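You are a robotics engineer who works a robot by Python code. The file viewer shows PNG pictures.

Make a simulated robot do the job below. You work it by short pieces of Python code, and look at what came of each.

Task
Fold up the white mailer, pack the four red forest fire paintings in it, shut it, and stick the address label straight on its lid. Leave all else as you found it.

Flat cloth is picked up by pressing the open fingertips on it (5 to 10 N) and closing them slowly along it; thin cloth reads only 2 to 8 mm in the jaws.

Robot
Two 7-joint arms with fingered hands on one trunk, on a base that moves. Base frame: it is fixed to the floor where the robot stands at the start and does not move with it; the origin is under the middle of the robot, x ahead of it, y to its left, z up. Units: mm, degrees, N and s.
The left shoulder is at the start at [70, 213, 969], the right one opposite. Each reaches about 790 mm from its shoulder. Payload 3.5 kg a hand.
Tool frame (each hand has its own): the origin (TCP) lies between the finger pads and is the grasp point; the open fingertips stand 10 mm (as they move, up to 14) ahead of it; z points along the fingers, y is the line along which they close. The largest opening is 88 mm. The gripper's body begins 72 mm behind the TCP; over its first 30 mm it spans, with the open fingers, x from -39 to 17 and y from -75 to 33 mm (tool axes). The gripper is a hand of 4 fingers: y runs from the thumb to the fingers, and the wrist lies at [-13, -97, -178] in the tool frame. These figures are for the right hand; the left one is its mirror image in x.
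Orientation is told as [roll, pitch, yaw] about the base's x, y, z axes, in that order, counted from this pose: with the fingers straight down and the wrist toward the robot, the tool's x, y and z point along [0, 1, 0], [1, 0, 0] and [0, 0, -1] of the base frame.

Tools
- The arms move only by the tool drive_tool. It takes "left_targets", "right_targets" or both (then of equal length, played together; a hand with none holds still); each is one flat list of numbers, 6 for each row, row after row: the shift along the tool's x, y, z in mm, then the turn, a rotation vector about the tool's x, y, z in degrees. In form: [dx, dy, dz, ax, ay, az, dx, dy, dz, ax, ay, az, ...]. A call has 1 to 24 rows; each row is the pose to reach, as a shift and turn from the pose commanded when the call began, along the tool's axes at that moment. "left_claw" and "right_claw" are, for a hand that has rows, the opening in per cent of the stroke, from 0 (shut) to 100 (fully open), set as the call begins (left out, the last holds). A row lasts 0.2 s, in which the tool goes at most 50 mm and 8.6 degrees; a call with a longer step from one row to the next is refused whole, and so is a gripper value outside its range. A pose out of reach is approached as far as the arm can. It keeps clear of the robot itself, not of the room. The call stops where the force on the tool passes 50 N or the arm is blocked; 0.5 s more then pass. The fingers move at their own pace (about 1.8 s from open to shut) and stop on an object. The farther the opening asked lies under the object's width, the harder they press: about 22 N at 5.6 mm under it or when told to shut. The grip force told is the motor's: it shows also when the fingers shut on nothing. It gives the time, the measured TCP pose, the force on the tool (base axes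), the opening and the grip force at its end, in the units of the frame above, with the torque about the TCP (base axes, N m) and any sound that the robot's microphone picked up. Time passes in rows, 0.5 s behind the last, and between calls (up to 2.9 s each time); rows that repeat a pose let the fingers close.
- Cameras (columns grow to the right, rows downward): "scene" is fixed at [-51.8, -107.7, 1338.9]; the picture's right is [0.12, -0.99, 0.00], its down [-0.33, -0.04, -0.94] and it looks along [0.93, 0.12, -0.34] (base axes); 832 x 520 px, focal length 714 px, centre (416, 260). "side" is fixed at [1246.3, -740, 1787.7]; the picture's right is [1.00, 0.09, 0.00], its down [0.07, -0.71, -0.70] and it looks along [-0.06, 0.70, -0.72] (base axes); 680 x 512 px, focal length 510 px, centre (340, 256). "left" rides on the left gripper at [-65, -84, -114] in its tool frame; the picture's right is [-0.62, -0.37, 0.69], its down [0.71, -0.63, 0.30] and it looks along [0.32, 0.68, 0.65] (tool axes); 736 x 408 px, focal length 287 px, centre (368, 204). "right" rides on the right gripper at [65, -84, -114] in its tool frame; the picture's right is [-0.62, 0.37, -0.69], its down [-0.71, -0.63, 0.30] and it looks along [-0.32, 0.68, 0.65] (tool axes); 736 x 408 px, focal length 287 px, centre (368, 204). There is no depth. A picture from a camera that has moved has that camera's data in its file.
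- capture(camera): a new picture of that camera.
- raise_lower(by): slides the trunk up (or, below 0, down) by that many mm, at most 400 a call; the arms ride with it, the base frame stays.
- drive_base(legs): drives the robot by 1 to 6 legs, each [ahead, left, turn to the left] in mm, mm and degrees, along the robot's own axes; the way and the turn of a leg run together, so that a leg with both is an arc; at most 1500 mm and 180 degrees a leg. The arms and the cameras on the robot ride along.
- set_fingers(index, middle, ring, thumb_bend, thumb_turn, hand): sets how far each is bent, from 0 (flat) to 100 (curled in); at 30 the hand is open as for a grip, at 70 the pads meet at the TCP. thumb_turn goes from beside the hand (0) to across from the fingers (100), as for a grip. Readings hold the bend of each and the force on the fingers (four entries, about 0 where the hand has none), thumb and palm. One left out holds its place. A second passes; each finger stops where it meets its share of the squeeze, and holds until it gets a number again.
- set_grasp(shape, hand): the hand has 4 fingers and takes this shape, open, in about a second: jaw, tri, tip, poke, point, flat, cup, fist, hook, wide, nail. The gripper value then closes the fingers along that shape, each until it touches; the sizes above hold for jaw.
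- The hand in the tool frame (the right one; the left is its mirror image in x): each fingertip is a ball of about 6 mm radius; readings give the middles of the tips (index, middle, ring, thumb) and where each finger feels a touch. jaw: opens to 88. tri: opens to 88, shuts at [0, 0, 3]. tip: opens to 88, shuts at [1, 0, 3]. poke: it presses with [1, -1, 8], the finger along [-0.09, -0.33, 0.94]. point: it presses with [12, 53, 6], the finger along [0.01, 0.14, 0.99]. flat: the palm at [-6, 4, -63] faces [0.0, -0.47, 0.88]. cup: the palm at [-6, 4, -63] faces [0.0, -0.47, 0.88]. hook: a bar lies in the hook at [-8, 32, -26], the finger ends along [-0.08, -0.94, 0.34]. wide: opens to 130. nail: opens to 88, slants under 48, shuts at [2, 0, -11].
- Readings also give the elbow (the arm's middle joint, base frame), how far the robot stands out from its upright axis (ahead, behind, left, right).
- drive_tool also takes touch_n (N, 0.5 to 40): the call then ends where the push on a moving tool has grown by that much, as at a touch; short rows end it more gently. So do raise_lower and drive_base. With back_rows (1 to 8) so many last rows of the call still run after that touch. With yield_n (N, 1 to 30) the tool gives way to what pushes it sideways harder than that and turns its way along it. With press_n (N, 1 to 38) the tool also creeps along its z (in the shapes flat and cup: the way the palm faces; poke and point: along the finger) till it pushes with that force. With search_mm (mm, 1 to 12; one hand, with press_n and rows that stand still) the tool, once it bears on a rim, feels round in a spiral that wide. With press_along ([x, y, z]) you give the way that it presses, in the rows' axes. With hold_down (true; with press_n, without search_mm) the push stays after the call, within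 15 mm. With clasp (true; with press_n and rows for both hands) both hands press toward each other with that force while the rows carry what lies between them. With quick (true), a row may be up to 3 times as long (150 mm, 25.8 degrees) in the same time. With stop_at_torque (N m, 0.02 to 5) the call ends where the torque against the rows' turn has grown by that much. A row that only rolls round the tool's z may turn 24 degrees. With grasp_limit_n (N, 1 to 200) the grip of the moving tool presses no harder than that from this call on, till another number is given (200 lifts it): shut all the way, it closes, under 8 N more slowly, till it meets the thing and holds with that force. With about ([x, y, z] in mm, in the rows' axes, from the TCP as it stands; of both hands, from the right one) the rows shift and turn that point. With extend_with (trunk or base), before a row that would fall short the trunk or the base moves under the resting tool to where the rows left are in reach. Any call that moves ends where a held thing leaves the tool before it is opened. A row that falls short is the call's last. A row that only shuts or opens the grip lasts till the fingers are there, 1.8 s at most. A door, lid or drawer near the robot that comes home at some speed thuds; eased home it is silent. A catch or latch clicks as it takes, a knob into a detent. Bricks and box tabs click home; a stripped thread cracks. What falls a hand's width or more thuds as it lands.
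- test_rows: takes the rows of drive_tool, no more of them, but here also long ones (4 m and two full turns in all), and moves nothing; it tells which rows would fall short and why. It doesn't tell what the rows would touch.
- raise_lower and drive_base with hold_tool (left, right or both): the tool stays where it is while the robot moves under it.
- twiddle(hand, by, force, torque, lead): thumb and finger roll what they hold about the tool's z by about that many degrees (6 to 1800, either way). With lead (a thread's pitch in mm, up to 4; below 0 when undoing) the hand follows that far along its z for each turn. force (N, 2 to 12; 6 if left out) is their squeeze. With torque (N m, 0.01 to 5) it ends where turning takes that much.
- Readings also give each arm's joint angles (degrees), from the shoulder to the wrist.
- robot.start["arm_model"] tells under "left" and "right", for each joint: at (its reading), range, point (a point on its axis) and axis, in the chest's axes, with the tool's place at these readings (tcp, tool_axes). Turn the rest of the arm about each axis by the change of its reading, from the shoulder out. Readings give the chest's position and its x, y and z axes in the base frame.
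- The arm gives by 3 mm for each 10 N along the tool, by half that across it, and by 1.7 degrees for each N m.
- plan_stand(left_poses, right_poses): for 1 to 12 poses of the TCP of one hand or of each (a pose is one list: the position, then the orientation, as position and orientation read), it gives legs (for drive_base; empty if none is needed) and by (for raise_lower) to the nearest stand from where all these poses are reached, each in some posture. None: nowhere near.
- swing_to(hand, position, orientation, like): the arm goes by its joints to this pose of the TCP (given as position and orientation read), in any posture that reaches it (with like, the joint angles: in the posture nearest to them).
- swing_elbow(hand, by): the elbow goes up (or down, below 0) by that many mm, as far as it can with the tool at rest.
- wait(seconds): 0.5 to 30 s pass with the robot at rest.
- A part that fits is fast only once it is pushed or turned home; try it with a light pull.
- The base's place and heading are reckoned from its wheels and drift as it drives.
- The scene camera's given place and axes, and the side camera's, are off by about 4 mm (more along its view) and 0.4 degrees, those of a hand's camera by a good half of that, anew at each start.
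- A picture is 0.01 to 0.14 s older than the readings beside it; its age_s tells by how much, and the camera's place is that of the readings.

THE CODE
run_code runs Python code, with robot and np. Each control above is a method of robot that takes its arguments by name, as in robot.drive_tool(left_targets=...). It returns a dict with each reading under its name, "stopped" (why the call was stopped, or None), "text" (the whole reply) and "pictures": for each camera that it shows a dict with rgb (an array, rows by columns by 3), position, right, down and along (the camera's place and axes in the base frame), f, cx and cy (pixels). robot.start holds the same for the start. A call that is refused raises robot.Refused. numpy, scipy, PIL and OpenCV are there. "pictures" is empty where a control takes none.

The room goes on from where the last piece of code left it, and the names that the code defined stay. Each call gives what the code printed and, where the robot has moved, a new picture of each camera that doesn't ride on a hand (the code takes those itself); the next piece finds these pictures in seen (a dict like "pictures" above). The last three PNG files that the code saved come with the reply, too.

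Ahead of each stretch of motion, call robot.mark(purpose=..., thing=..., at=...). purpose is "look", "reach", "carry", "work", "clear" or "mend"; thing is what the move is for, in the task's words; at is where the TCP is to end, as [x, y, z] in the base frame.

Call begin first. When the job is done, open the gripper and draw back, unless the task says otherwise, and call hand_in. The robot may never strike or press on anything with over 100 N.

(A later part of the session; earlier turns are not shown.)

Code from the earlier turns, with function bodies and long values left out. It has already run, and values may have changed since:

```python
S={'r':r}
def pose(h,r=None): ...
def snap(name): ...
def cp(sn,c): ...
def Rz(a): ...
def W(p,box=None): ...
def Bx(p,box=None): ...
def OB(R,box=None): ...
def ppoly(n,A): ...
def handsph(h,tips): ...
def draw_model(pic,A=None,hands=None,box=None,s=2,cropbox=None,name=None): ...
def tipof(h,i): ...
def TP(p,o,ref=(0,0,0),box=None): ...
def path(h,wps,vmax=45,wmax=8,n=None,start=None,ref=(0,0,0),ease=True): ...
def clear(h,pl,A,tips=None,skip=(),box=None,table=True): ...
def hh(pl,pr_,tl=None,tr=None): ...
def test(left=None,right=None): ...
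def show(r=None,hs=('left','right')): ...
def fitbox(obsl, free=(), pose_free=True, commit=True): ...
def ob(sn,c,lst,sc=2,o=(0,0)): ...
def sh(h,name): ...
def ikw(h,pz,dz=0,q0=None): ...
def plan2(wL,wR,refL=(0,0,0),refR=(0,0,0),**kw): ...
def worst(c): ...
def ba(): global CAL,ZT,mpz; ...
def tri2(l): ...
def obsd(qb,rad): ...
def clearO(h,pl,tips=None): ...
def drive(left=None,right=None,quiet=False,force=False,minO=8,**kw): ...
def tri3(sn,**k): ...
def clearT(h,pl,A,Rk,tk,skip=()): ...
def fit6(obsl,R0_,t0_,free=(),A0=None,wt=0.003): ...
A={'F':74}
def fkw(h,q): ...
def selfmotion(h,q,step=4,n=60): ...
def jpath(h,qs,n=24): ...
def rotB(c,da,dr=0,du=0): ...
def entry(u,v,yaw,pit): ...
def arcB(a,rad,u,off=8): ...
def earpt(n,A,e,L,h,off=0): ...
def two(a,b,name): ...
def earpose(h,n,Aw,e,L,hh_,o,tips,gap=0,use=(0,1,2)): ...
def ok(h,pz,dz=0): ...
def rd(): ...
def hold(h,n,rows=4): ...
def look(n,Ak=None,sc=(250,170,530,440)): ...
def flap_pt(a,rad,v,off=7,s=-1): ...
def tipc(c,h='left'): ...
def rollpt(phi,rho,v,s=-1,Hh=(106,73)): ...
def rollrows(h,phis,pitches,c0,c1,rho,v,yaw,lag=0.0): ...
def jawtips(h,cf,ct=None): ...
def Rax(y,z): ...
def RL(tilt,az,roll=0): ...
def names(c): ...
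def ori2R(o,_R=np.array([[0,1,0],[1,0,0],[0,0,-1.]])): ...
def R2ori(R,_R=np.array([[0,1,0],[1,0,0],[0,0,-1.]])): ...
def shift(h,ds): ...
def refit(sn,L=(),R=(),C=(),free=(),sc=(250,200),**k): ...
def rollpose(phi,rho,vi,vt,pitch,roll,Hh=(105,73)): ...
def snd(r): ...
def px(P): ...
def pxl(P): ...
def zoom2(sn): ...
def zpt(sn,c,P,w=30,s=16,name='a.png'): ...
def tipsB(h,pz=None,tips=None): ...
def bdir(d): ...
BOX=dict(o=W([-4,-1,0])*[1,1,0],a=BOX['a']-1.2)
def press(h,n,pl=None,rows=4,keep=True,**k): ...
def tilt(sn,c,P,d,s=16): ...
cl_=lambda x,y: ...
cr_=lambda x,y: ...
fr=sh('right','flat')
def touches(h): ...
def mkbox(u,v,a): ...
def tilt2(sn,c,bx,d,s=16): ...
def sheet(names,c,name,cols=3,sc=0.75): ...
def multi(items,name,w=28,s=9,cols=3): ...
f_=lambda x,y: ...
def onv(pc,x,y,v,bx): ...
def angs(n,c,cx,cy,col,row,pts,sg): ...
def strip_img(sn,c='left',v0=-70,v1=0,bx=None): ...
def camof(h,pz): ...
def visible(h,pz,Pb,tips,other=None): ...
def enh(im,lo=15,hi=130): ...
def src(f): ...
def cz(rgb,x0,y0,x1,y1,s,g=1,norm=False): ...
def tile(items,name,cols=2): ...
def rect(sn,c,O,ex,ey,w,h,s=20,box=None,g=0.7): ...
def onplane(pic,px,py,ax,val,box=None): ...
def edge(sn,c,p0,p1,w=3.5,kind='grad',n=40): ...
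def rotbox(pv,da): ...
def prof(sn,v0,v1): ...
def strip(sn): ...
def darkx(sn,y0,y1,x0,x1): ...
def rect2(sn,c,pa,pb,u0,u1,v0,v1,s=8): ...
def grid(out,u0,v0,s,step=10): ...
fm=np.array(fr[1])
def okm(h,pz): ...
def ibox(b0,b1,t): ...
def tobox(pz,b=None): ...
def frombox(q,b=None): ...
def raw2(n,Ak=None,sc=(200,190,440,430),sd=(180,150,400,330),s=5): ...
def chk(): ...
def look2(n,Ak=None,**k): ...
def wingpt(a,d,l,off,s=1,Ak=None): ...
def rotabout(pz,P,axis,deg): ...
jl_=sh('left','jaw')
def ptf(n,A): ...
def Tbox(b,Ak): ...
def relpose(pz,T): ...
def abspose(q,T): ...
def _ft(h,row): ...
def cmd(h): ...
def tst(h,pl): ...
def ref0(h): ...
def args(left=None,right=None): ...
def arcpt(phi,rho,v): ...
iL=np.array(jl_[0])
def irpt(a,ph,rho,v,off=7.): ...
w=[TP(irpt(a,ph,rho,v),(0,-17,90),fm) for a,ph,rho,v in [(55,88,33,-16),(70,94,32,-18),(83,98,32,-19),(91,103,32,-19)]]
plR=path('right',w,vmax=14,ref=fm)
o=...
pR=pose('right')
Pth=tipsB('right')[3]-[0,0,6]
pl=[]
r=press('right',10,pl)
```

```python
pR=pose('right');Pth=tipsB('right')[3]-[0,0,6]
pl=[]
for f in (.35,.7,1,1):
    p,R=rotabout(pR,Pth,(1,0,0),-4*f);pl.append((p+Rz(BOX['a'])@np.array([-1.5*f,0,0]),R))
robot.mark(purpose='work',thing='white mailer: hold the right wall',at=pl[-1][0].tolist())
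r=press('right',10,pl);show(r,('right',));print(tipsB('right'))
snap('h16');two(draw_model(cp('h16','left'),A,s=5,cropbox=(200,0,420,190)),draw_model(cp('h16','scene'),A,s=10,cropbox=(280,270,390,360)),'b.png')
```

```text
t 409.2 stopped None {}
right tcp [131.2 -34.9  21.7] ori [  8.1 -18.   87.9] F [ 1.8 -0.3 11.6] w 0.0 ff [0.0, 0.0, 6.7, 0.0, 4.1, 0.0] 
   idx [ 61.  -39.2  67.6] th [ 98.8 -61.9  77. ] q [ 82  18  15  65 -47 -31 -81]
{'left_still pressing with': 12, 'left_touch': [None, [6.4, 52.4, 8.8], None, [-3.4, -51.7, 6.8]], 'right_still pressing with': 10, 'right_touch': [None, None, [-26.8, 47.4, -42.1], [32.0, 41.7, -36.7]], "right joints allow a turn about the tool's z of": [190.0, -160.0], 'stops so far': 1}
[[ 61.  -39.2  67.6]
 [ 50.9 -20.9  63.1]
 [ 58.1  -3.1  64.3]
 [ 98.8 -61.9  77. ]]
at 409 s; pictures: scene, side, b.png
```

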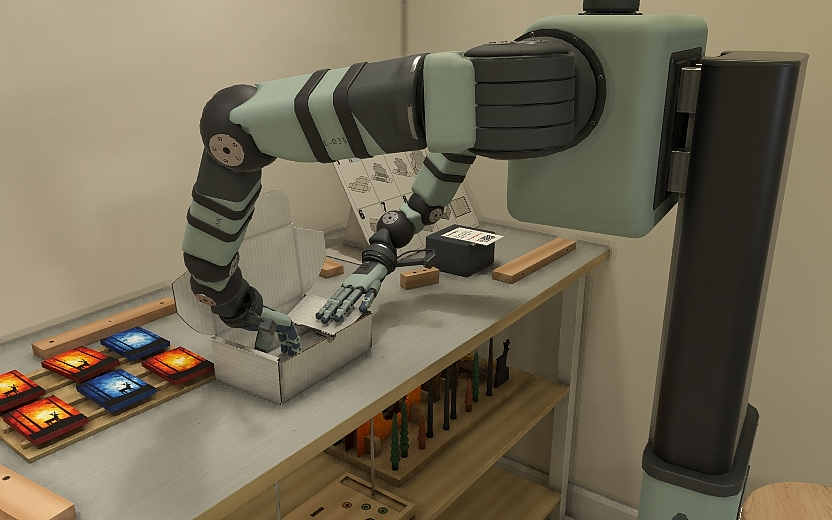

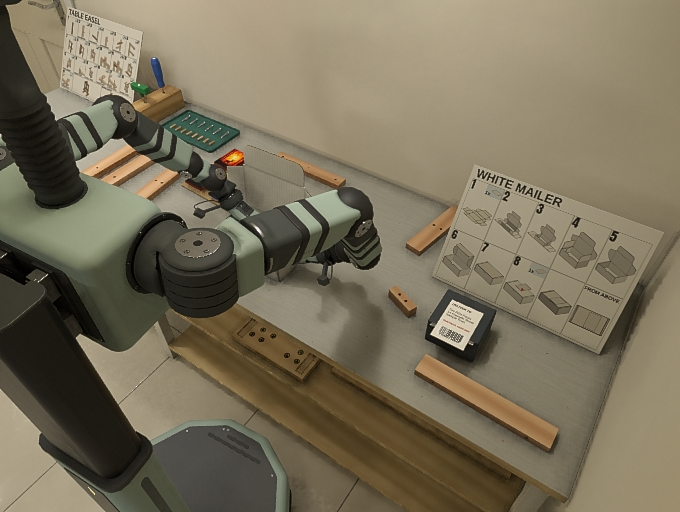

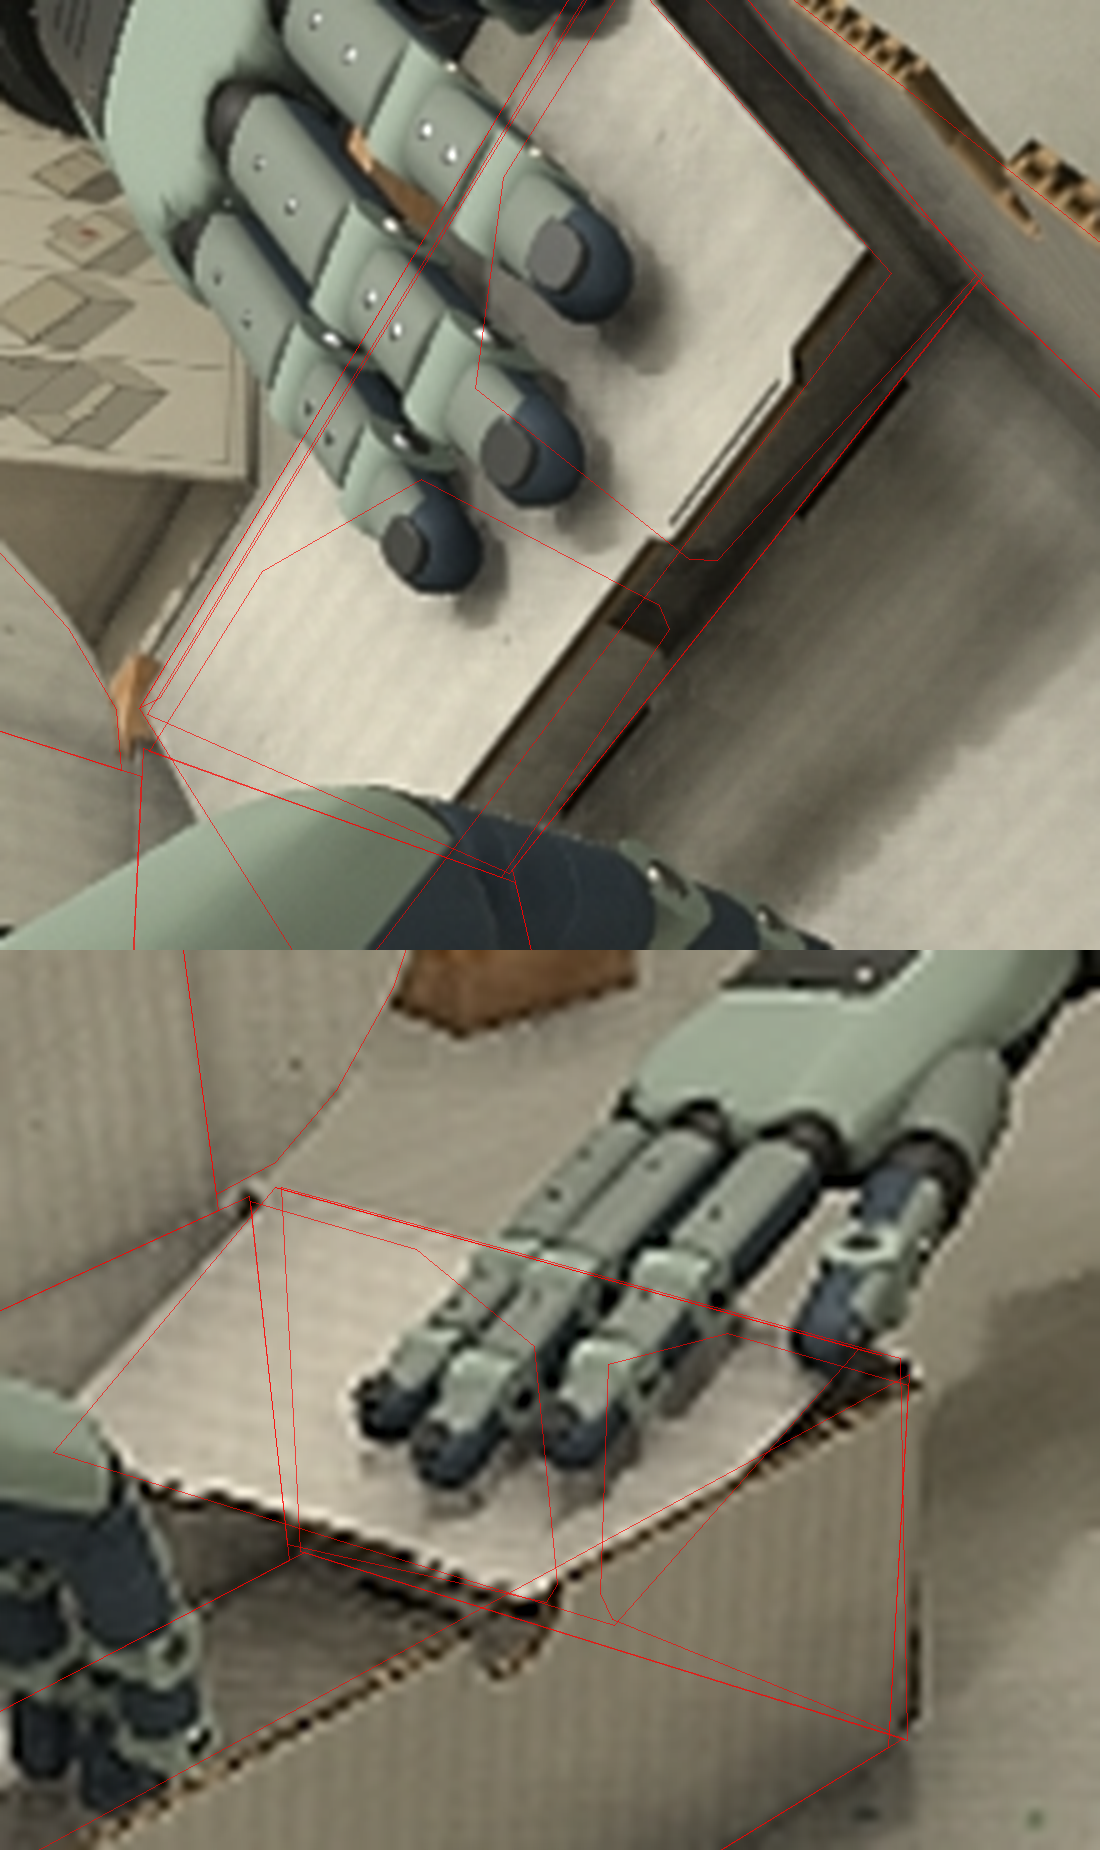

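```python
p,R=pose('right');print(Bx(p+R@np.array(S['r']['right_touch'][2])),Bx(p+R@np.array(S['r']['right_touch'][3])))
vi=19
wA=[TP((12,10,35),(0,-3,-84),iL),TP((16,15,62),(0,-6,-84),iL),TP((34,vi,73),(0,-7,-84),iL),TP((54,vi,66),(0,-7,-84),iL)]
wB=[TP(arcpt(ph,50,vi),(0,-7,-84),iL) for ph in (120,140,158)]
wC=[TP((89,vi,25),(0,-7,-84),iL)]
al=wA+wB+wC;As=[]
for ph in (112,112,112,112,120,140,158,172):
    Ak=dict(A);Ak['tr']=ph/2+8;Ak['ir']=ph/2-8;As.append(Ak)
for x,c1,c2,c3 in zip(al,clear('left',al,As,jl_),clear('left',al,As,jl_,skip=('idx','mid','ring','idxT','midT','ringT')),hh(al,[pose('right')],tl=jl_)): print(tipsB('left',x,jl_)[0].round(),c1,c2,c3,ok('left',x))
```

```text
[99.1 -1.2 72.4] [103.2 -60.4  73.4]
[12. 10. 35.] (7, 'th', 'il') (7, 'th', 'il') (41, 'idx', 'ringT') ([90, 13, 22, 68, -20, -27, -91], 0, 36)
[16. 15. 62.] (11, 'th', 'il') (11, 'th', 'il') (34, 'idxT', 'ringT') ([93, 15, 23, 70, -22, -29, -90], 0, 38)
[34. 19. 73.] (17, 'midT', 'ir') (17, 'ring0', 'lid') (22, 'idxT', 'ringT') ([93, 14, 25, 70, -20, -29, -89], 0, 37)
[54. 19. 66.] (3, 'midT', 'ir') (16, 'ring0', 'lid') (11, 'idxT', 'ringT') ([91, 12, 27, 69, -18, -28, -89], 0, 35)
[58. 19. 54.] (-3, 'midT', 'ir') (15, 'ring0', 'lid') (9, 'idx', 'ringT') ([89, 11, 28, 67, -18, -28, -90], 0, 34)
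[66. 19. 39.] (-1, 'midT', 'ir') (14, 'ring0', 'lid') (8, 'idx', 'ringT') ([86, 10, 29, 63, -18, -28, -90], 0, 33)
[78. 19. 29.] (0, 'midT', 'ir') (10, 'thT', 'base') (7, 'idx', 'ring') ([84, 8, 30, 61, -17, -28, -90], 0, 31)
[89. 19. 25.] (0, 'idxT', 'ir') (5, 'thT', 'base') (6, 'idx', 'ring') ([82, 7, 31, 59, -15, -28, -90], 0, 30)
at 409 s; pictures: none, as the robot has not moved
```

```python
p1=path('left',wA,vmax=22,ref=iL,ease=False);p2=path('left',wB+wC,vmax=9,ref=iL,start=wA[-1],ease=False)
print(len(p1),len(p2))
robot.mark(purpose='work',thing='white mailer: right inner panel',at=wC[-1][0].tolist())
r=drive(left=p1+p2);show(r,('right',));print(tipsB('left'),tipsB('right'),r.get('heard'))
A.update(tr=86,ir=84)
look2('h17',sc=(200,230,400,420),sd=(230,180,400,330),s=6)
```

```text
5 7
t 412.4 stopped None {}
left tcp [37.2 18.  21. ] ori [  0.2  -7.4 -83.9] F [-6.9 -1.4  5.3] w 80.5 ff [5.8, 3.1, 0.0, 0.0, 0.0, 0.0] 
   idx [83.4 18.6 23.6] th [-11.3  12.7  13.7] q [ 84   7  29  60 -18 -26 -89]
{'left_touch': [[-7.9, 51.6, 8.2], [7.8, 59.1, -7.1], None, None], 'right_still pressing with': 10, 'right_touch': [None, None, [-26.8, 41.2, -47.3], [30.8, 39.6, -39.1]], "left joints allow a turn about the tool's z of": [30.0, -150.0], 'stops so far': 1}
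t 412.4 stopped None {}
right tcp [130.4 -33.7  17.8] ori [  8.6 -17.4  87.8] F [ 0.5  0.4 10.6] w 0.0 ff [0.0, 0.1, 1.6, 0.1, 8.5, 0.1] 
   idx [ 59.7 -37.6  63.1] th [ 97.4 -60.2  73. ] q [ 81  18  15  65 -46 -31 -81]
{'left_touch': [[-7.9, 51.6, 8.2], [7.8, 59.1, -7.1], None, None], 'right_still pressing with': 10, 'right_touch': [None, None, [-26.8, 41.2, -47.3], [30.8, 39.6, -39.1]], "left joints allow a turn about the tool's z of": [30.0, -150.0], 'stops so far': 1}
[[ 83.4  18.6  23.6]
 [ 82.7  33.2  22. ]
 [ 84.1  46.4  27.2]
 [-11.3  12.7  13.7]] [[ 59.7 -37.6  63.1]
 [ 49.7 -19.4  58.3]
 [ 58.   -1.7  54.6]
 [ 97.4 -60.2  73. ]] None
at 412 s; pictures: scene, side, a.png, c.png, b.png
```

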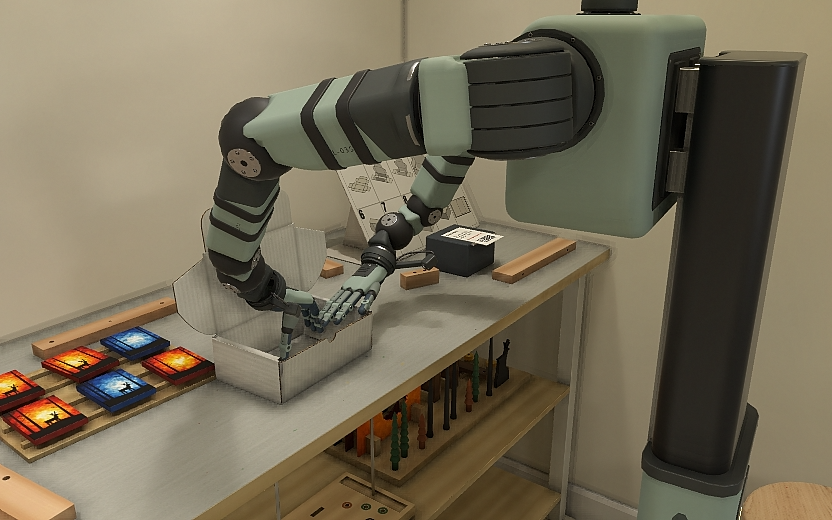

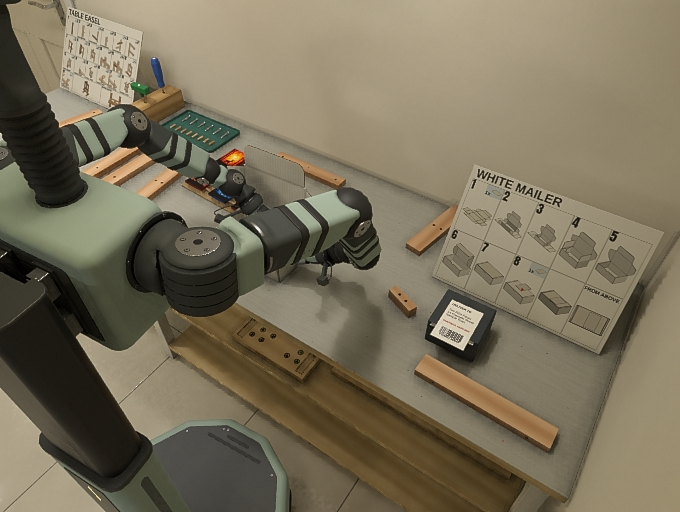

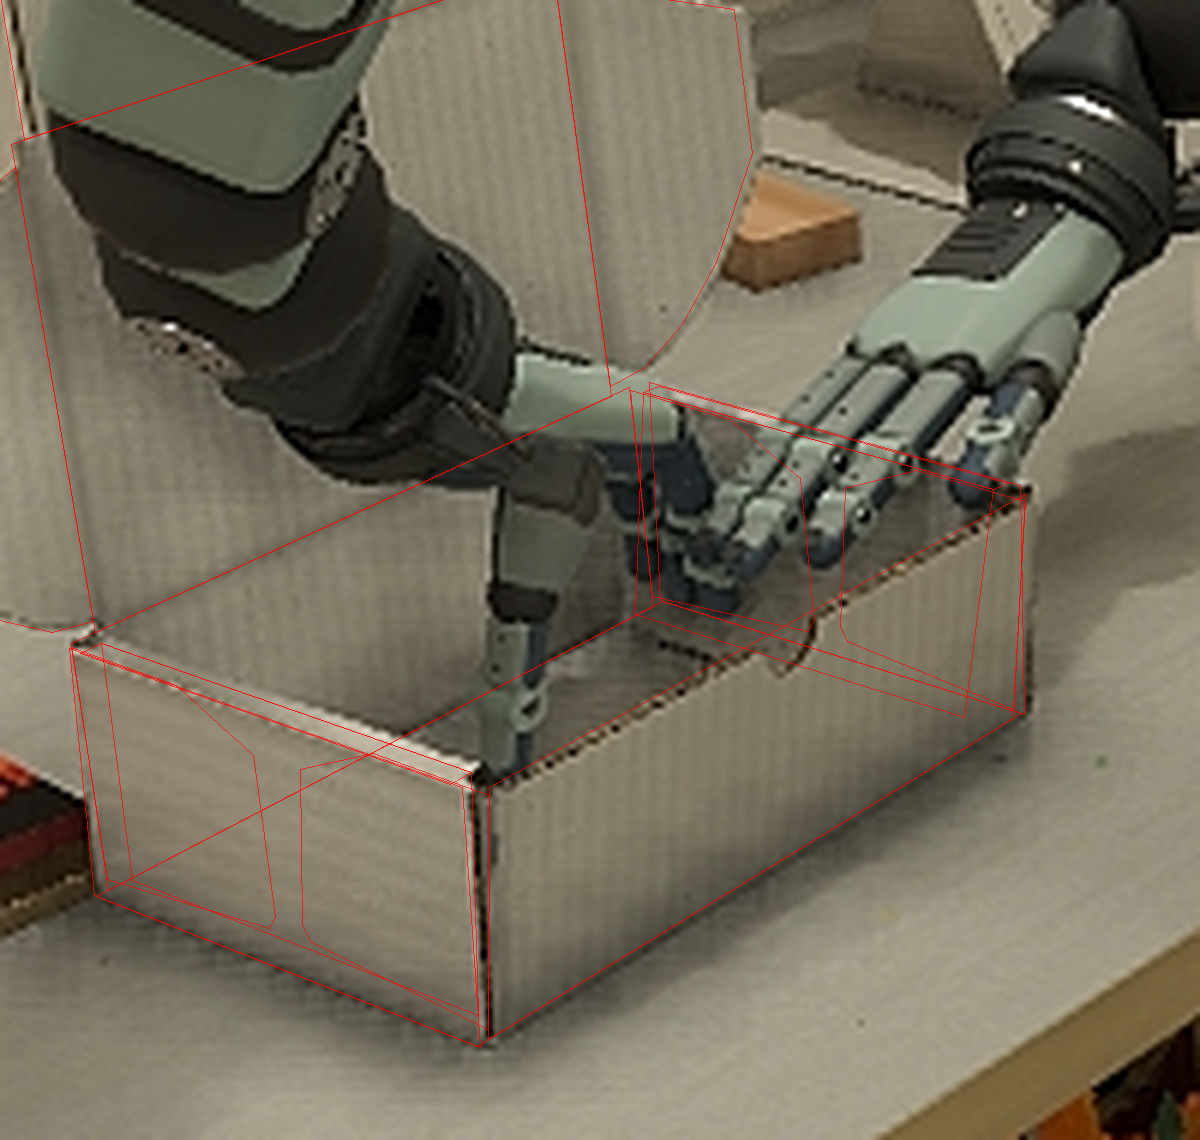

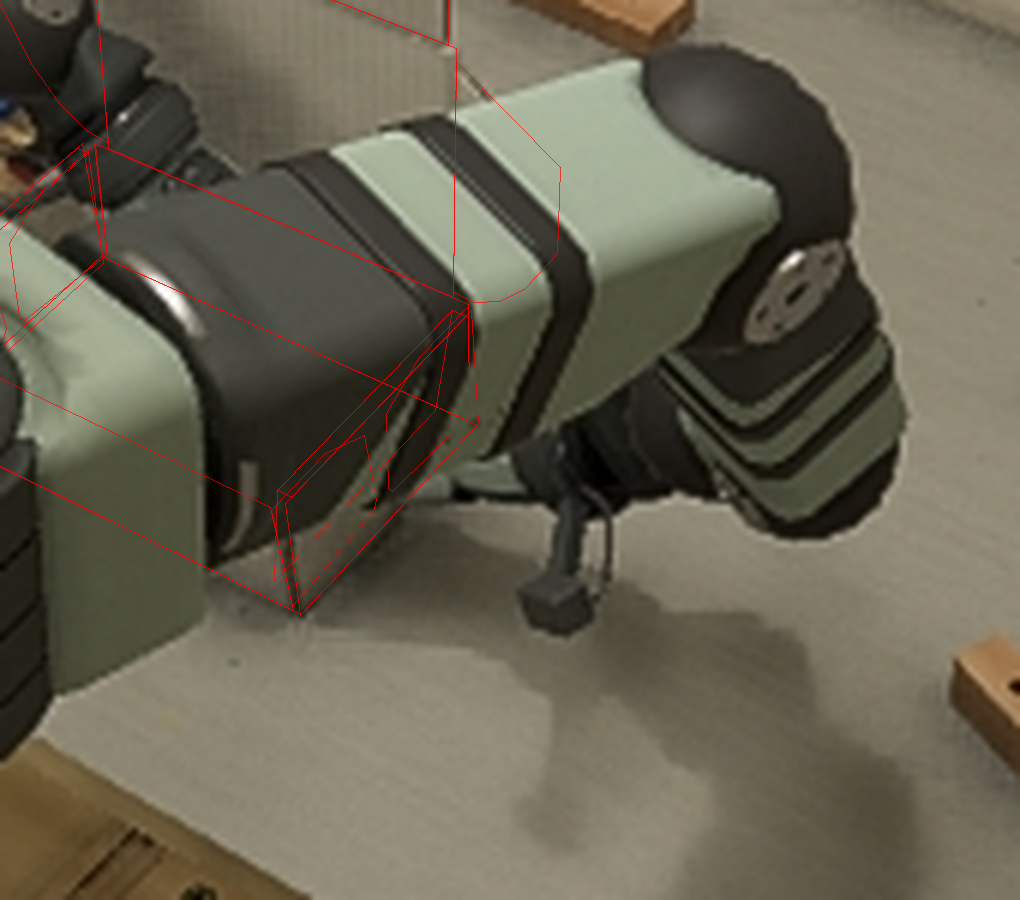

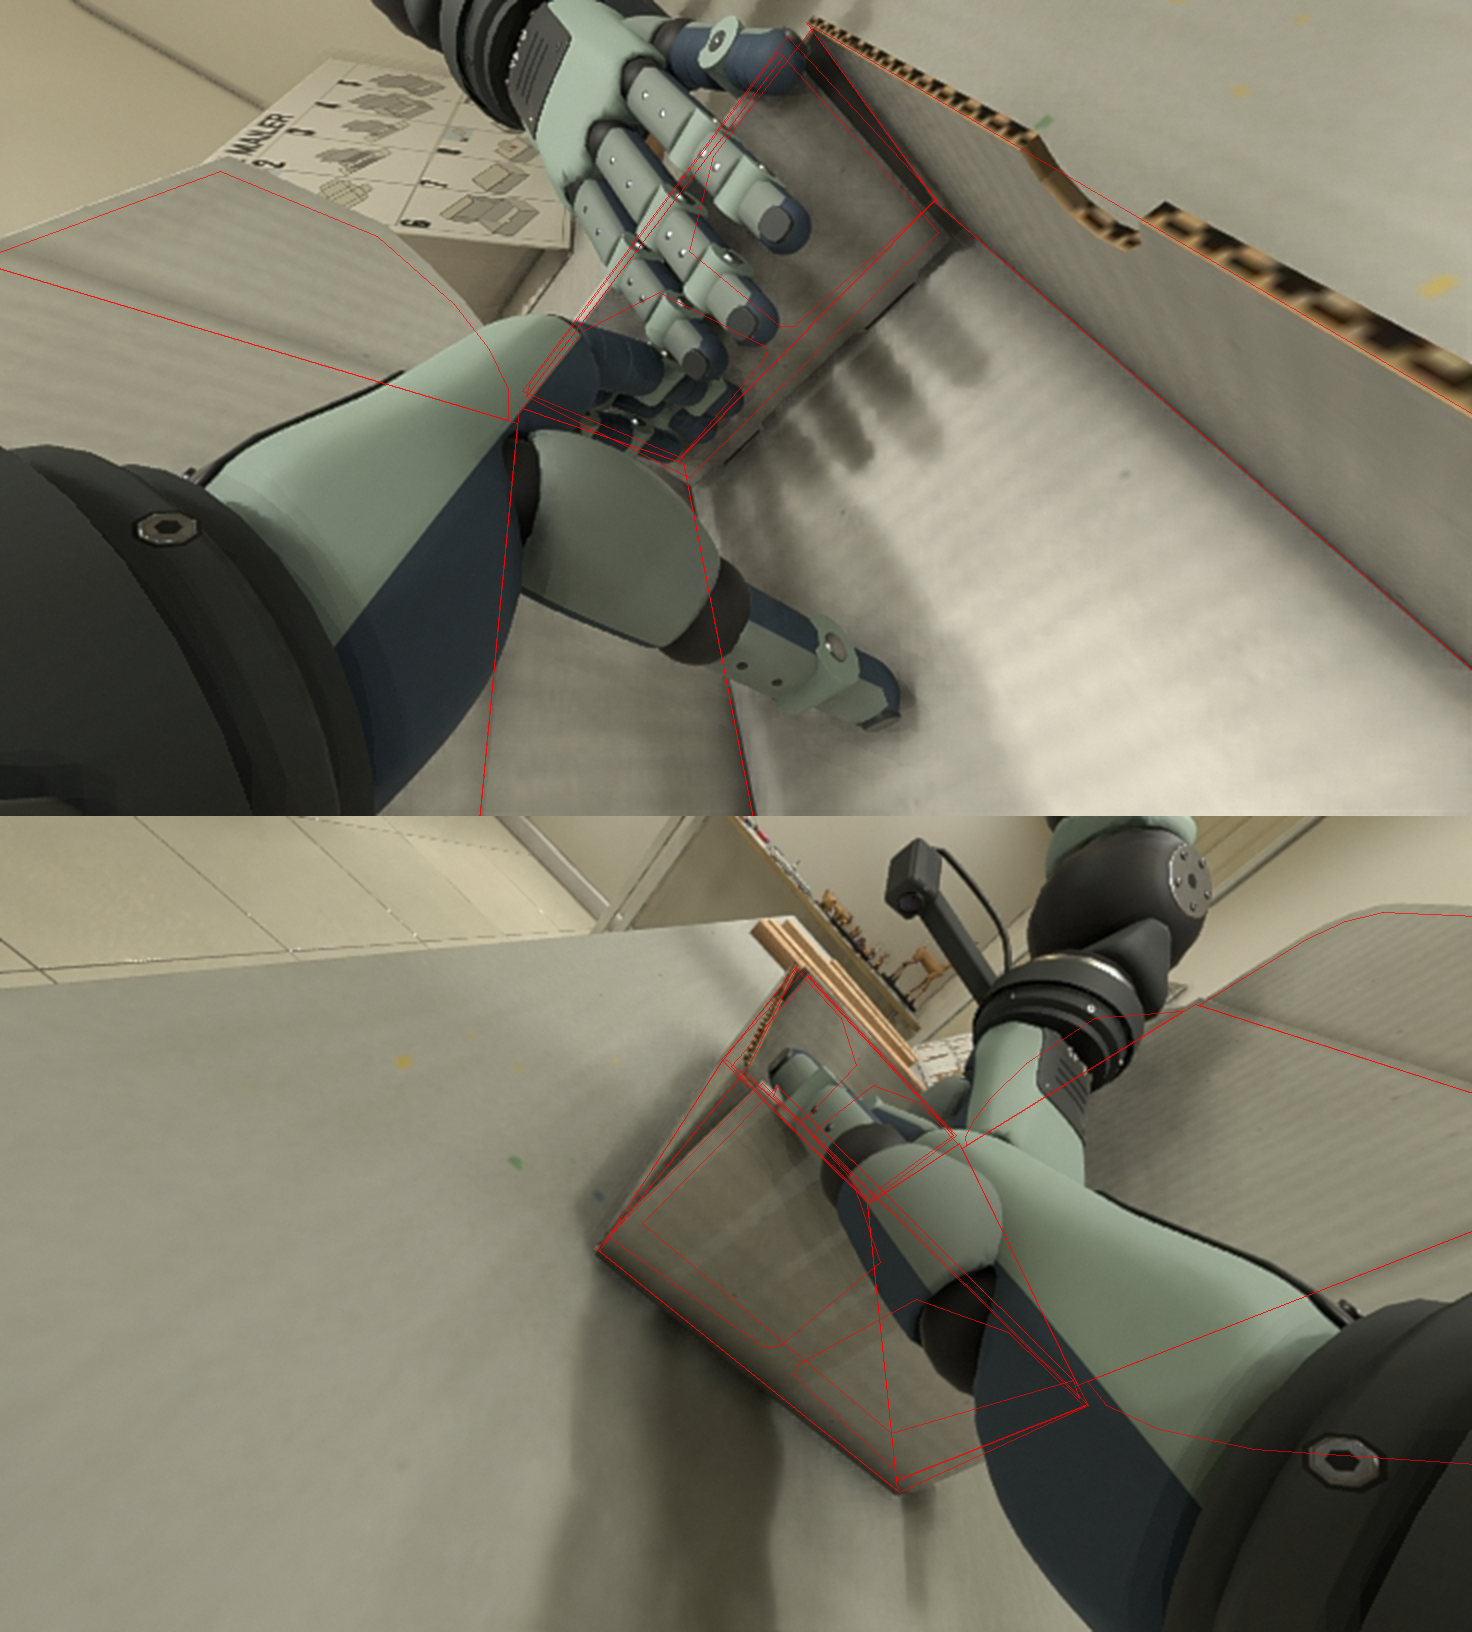

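```python
two(draw_model(cp('h17','left'),None,s=7,cropbox=(320,70,510,260)),draw_model(cp('h17','scene'),None,s=10,cropbox=(280,280,390,360)),'b.png')
p,R=pose('right');print(Bx(p+R@np.array(S['r']['right_touch'][2])),Bx(p+R@np.array(S['r']['right_touch'][3])))
p,R=pose('left');print(Bx(p+R@np.array(S['r']['left_touch'][0])),Bx(p+R@np.array(S['r']['left_touch'][1])))
print(Bx(cmd('left')[0]),Bx(p),Bx(cmd('right')[0]),Bx(pose('right')[0]))
```

```text
[105.2   0.9  70.9] [104.6 -57.3  70.9]
[89.9 15.8 19.4] [93.7 31.9 35.6]
[40.4 18.2 21.4] [37.2 18.  21. ] [131.7 -36.3  15. ] [130.4 -33.7  17.8]
at 413 s; pictures: scene, side
```

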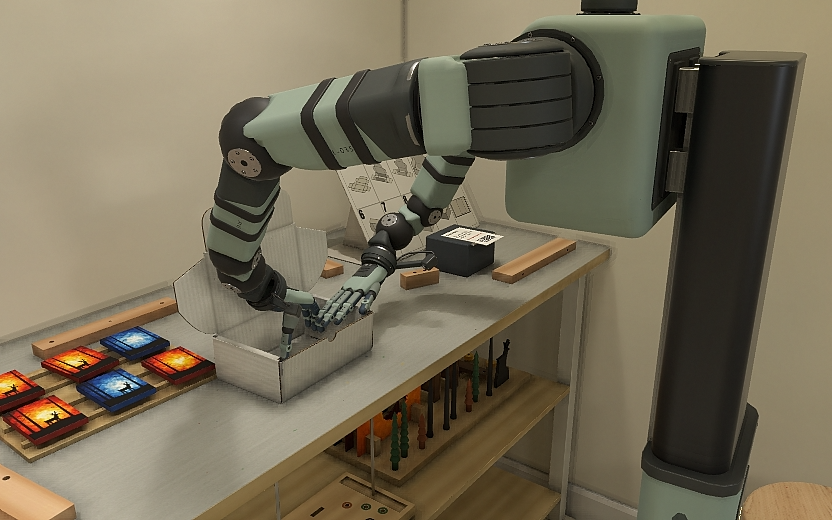

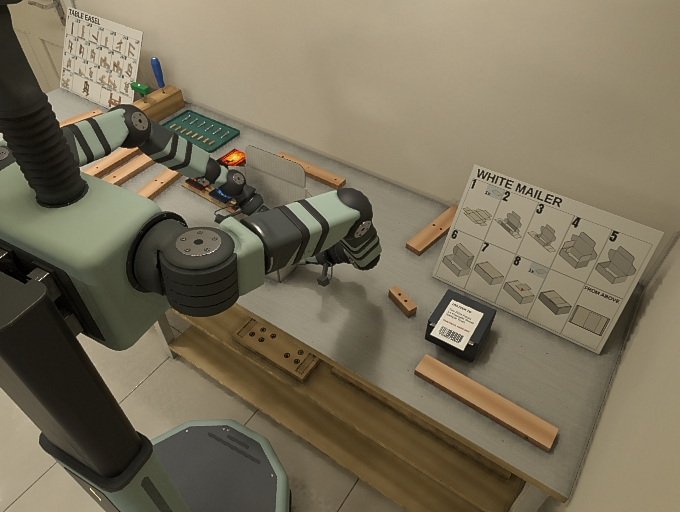

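View /tmp/b.png

```text
The path /tmp/b.png does not exist. Please provide a valid path.
```

```python
import os;print(os.getcwd())
draw_model(cp('h17','left'),None,s=7,cropbox=(320,70,510,260),name='b.png')
```

```text
/workdir/runs/start0
at 413 s; pictures: b.png
```

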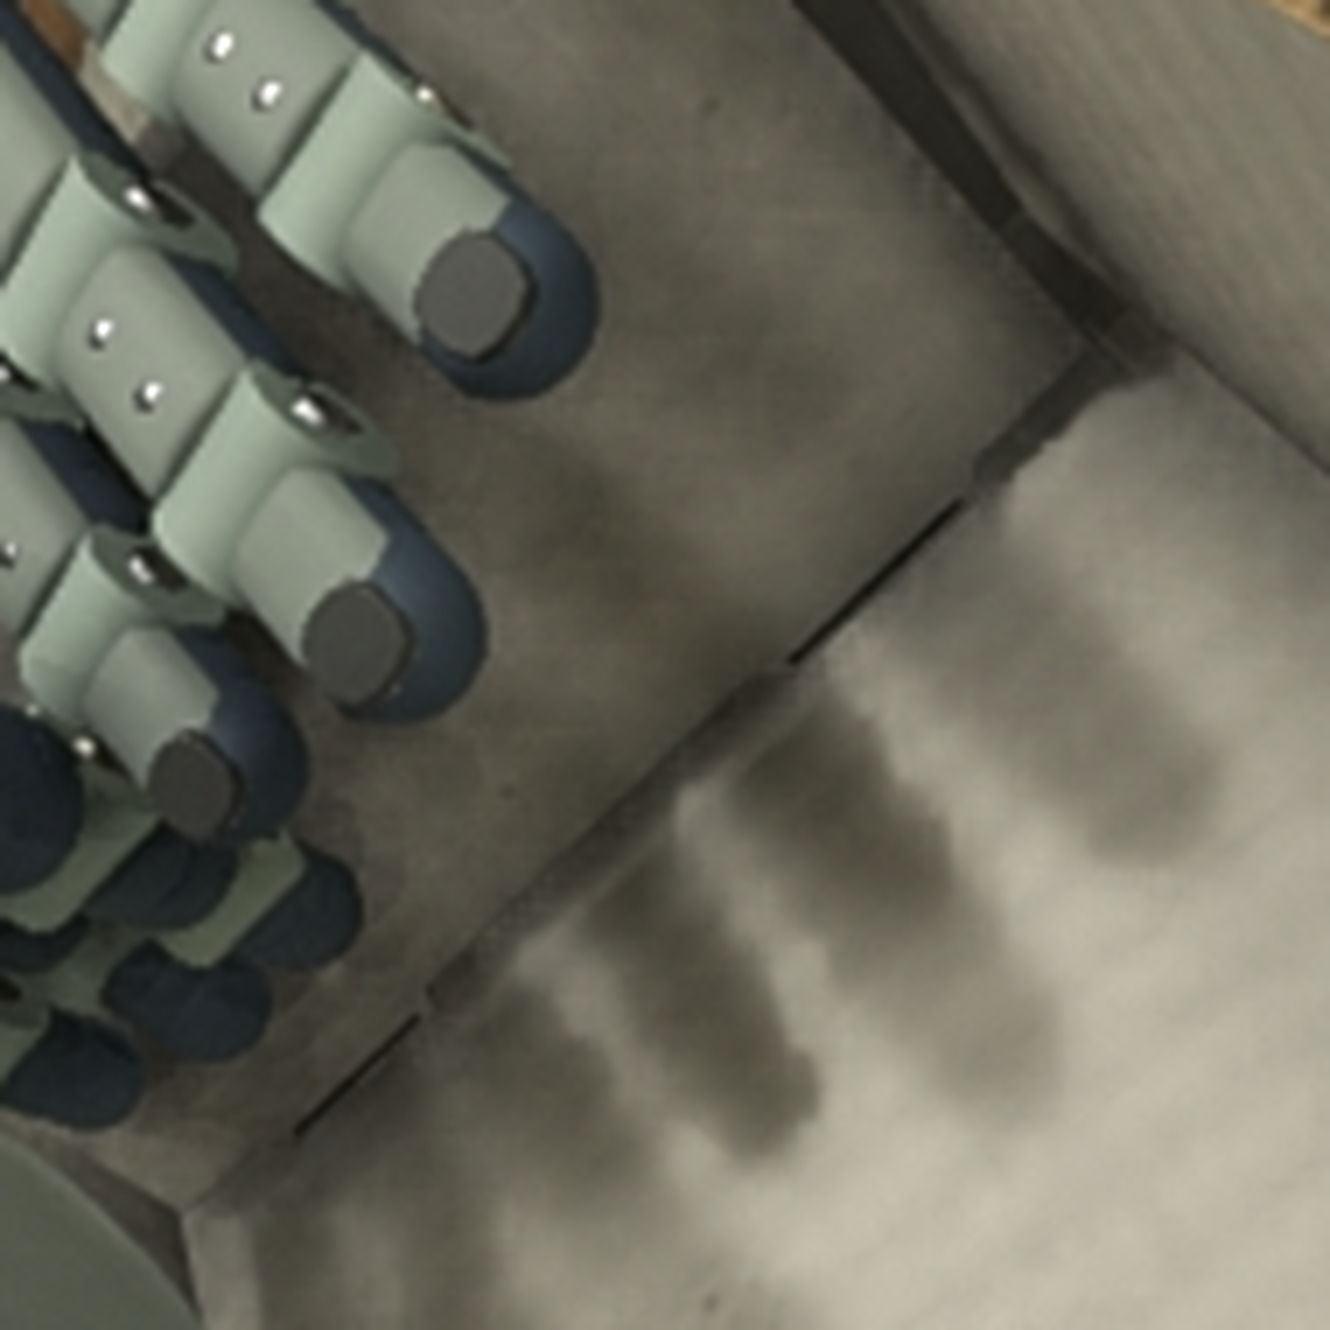

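```python
pc=cmd('left');Pi=Bx(pc[0]+pc[1]@np.array([-7.9,51.6,8.2]))
pl=[rotabout(pc,Pi,(0,-1,0),d) for d in (2,4,5.5,6.5,6.5)]
print(tipsB('left',pl[-1]),OB(pl[-1][1]),hh(pl[-1:],[pose('right')]),clear('left',pl[-1:],A,skip=('idx','mid','ring','idxT','midT','ringT','thT')))
robot.mark(purpose='work',thing='white mailer: right inner panel',at=pl[-1][0].tolist())
r=drive(left=pl);show(r,('right',));print(tipsB('left'))
```

```text
[[86.3 18.7 23. ]
 [85.7 33.3 21.3]
 [86.6 46.5 26.5]
 [-6.9 12.9  3.1]] [ -0.7 -13.5 -83.9] [(5, 'idx', 'ring')] [(6, 'th', 'base')]
t 414.5 stopped None {}
left tcp [38.9 20.4 20.3] ori [ -0.5 -12.5 -83.7] F [-4.6 -2.4 14.4] w 81.7 ff [4.1, 3.1, 0.0, 0.0, 13.7, 0.0] 
   idx [85.3 20.3 27.6] th [-11.2  13.6   8.1] q [ 79   9  31  56 -23 -30 -89]
{'left_touch': [[-9.0, 53.6, 6.4], [6.3, 54.8, 3.3], None, [-4.1, -58.1, 4.7]], 'right_still pressing with': 10, 'right_touch': [None, None, [-27.3, 40.0, -48.5], [31.3, 38.3, -39.0]], "left joints allow a turn about the tool's z of": [30.0, -160.0], 'stops so far': 1}
t 414.5 stopped None {}
right tcp [131.5 -35.   17. ] ori [  8.6 -17.6  87.8] F [2.  0.9 9.8] w 0.0 ff [0.1, 0.0, 0.4, 0.1, 9.9, 0.0] 
   idx [ 61.  -38.9  62.5] th [ 97.1 -62.2  72.8] q [ 81  18  15  64 -46 -31 -80]
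{'left_touch': [[-9.0, 53.6, 6.4], [6.3, 54.8, 3.3], None, [-4.1, -58.1, 4.7]], 'right_still pressing with': 10, 'right_touch': [None, None, [-27.3, 40.0, -48.5], [31.3, 38.3, -39.0]], "left joints allow a turn about the tool's z of": [30.0, -160.0], 'stops so far': 1}
[[ 85.3  20.3  27.6]
 [ 87.1  34.7  26.2]
 [ 85.   48.8  30.6]
 [-11.2  13.6   8.1]]
at 414 s; pictures: scene, side
```

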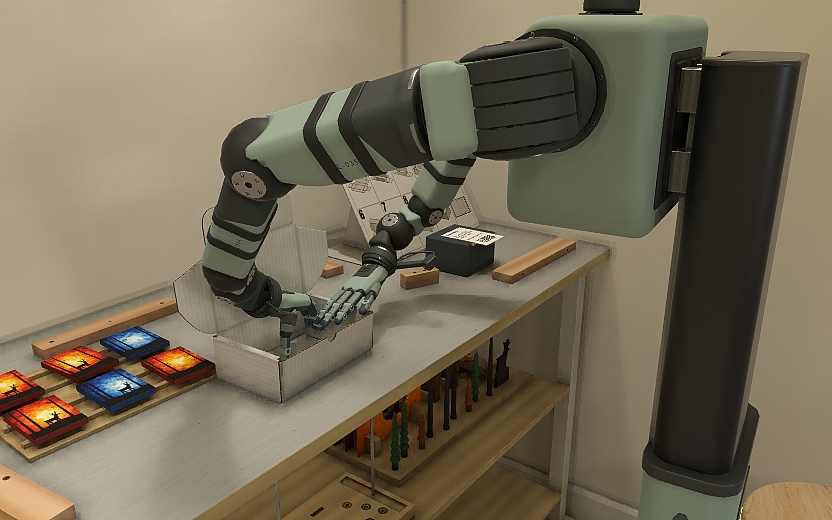

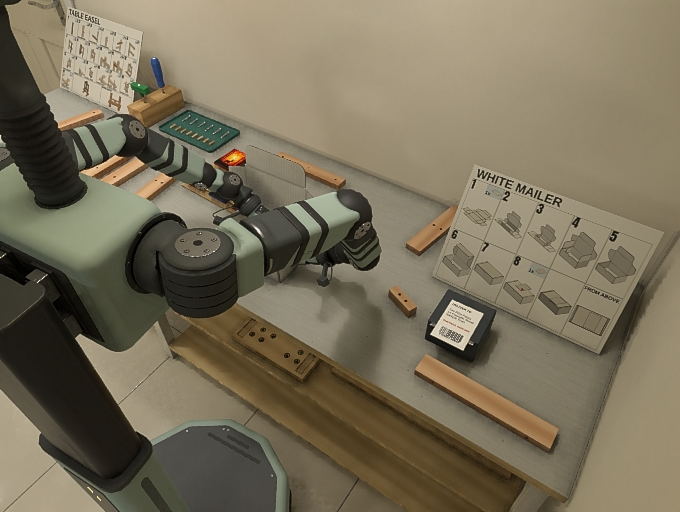

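```python
pR=pose('right');Pth=Bx(pR[0]+pR[1]@np.array(S['r']['right_touch'][3]))
pl=[rotabout(pR,Pth,(1,0,0),-2*f) for f in (.5,1,1,1)]
robot.mark(purpose='work',thing='white mailer: right inner panel',at=pl[-1][0].tolist())
r=press('right',6,pl);show(r)
print(r['left_bend'])
r=S['r']=robot.set_fingers(index=19,middle=19,ring=19,hand='left');show(r);print(tipsB('left'),r['left_bend'],r.get('heard'))
A.update(tr=88,ir=88)
look2('h18',sc=(200,230,400,420),sd=(230,180,400,330),s=6)
```

```text
t 415.8 stopped None {}
left tcp [38.6 20.4 20.3] ori [ -0.7 -12.4 -83.6] F [-5.5 -3.3 15.3] w 80.7 ff [4.4, 2.5, 0.0, 0.0, 14.6, 0.1] 
   idx [86.7 20.8 28.9] th [-11.4  13.5   8.2] q [ 80   9  31  56 -22 -30 -89]
right tcp [132.  -37.5  18.4] ori [ 10.6 -17.3  87.4] F [0.4 1.  6. ] w 0.0 ff [0.0, 0.0, 1.5, 0.1, 4.5, 0.1] 
   idx [ 61.3 -40.1  63.7] th [ 99.2 -61.1  74.8] q [ 80  18  16  63 -46 -33 -79]
{'left_mean force': [-6.87, 0.09, 14.47], 'left_touch': [[-7.9, 54.3, 6.0], [6.3, 58.7, 3.8], None, [-3.8, -57.0, 4.9]], 'right_mean force': [1.52, -0.69, 7.4], 'right_still pressing with': 6, 'right_touch': [None, None, [-27.4, 39.9, -49.9], [31.7, 38.1, -39.4]], "right joints allow a turn about the tool's z of": [190.0, -160.0], 'stops so far': 1}
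[31.0, 29.0, 30.0, 34.0, 96.0]
t 417.1 stopped None {}
left tcp [36.9 21.2 20.9] ori [ -0.5 -12.7 -83.5] F [-9.9 -1.5 16.4] w 89.4 ff [6.5, 7.2, 0.0, 0.0, 12.9, 0.1] 
   idx [92.9 21.1 34.7] th [-7.6 13.3  8.5] q [ 80   9  31  56 -23 -30 -89]
right tcp [133.  -37.9  17.7] ori [ 10.5 -17.3  87.5] F [ 1.6 -0.5  6.1] w 0.0 ff [0.0, 0.0, 1.8, 0.0, 4.7, 0.0] 
   idx [ 62.3 -40.8  63. ] th [ 99.8 -61.8  75.7] q [ 80  18  16  63 -46 -33 -79]
{'left_mean force': [-9.01, 1.77, 15.94], 'left_touch': [[-10.1, 62.9, 2.1], [6.5, 63.5, 7.2], None, [-4.2, -52.9, 7.2]], 'right_mean force': [1.91, -0.72, 5.96], 'right_still pressing with': 6, 'right_touch': [None, None, [-26.4, 37.7, -50.9], [31.0, 36.8, -40.9]], 'stops so far': 1}
[[92.9 21.1 34.7]
 [92.9 38.  32.4]
 [94.6 53.3 40.7]
 [-7.6 13.3  8.5]] [24.0, 24.0, 18.0, 33.0, 96.0] None
at 417 s; pictures: scene, side, a.png, c.png, b.png
```

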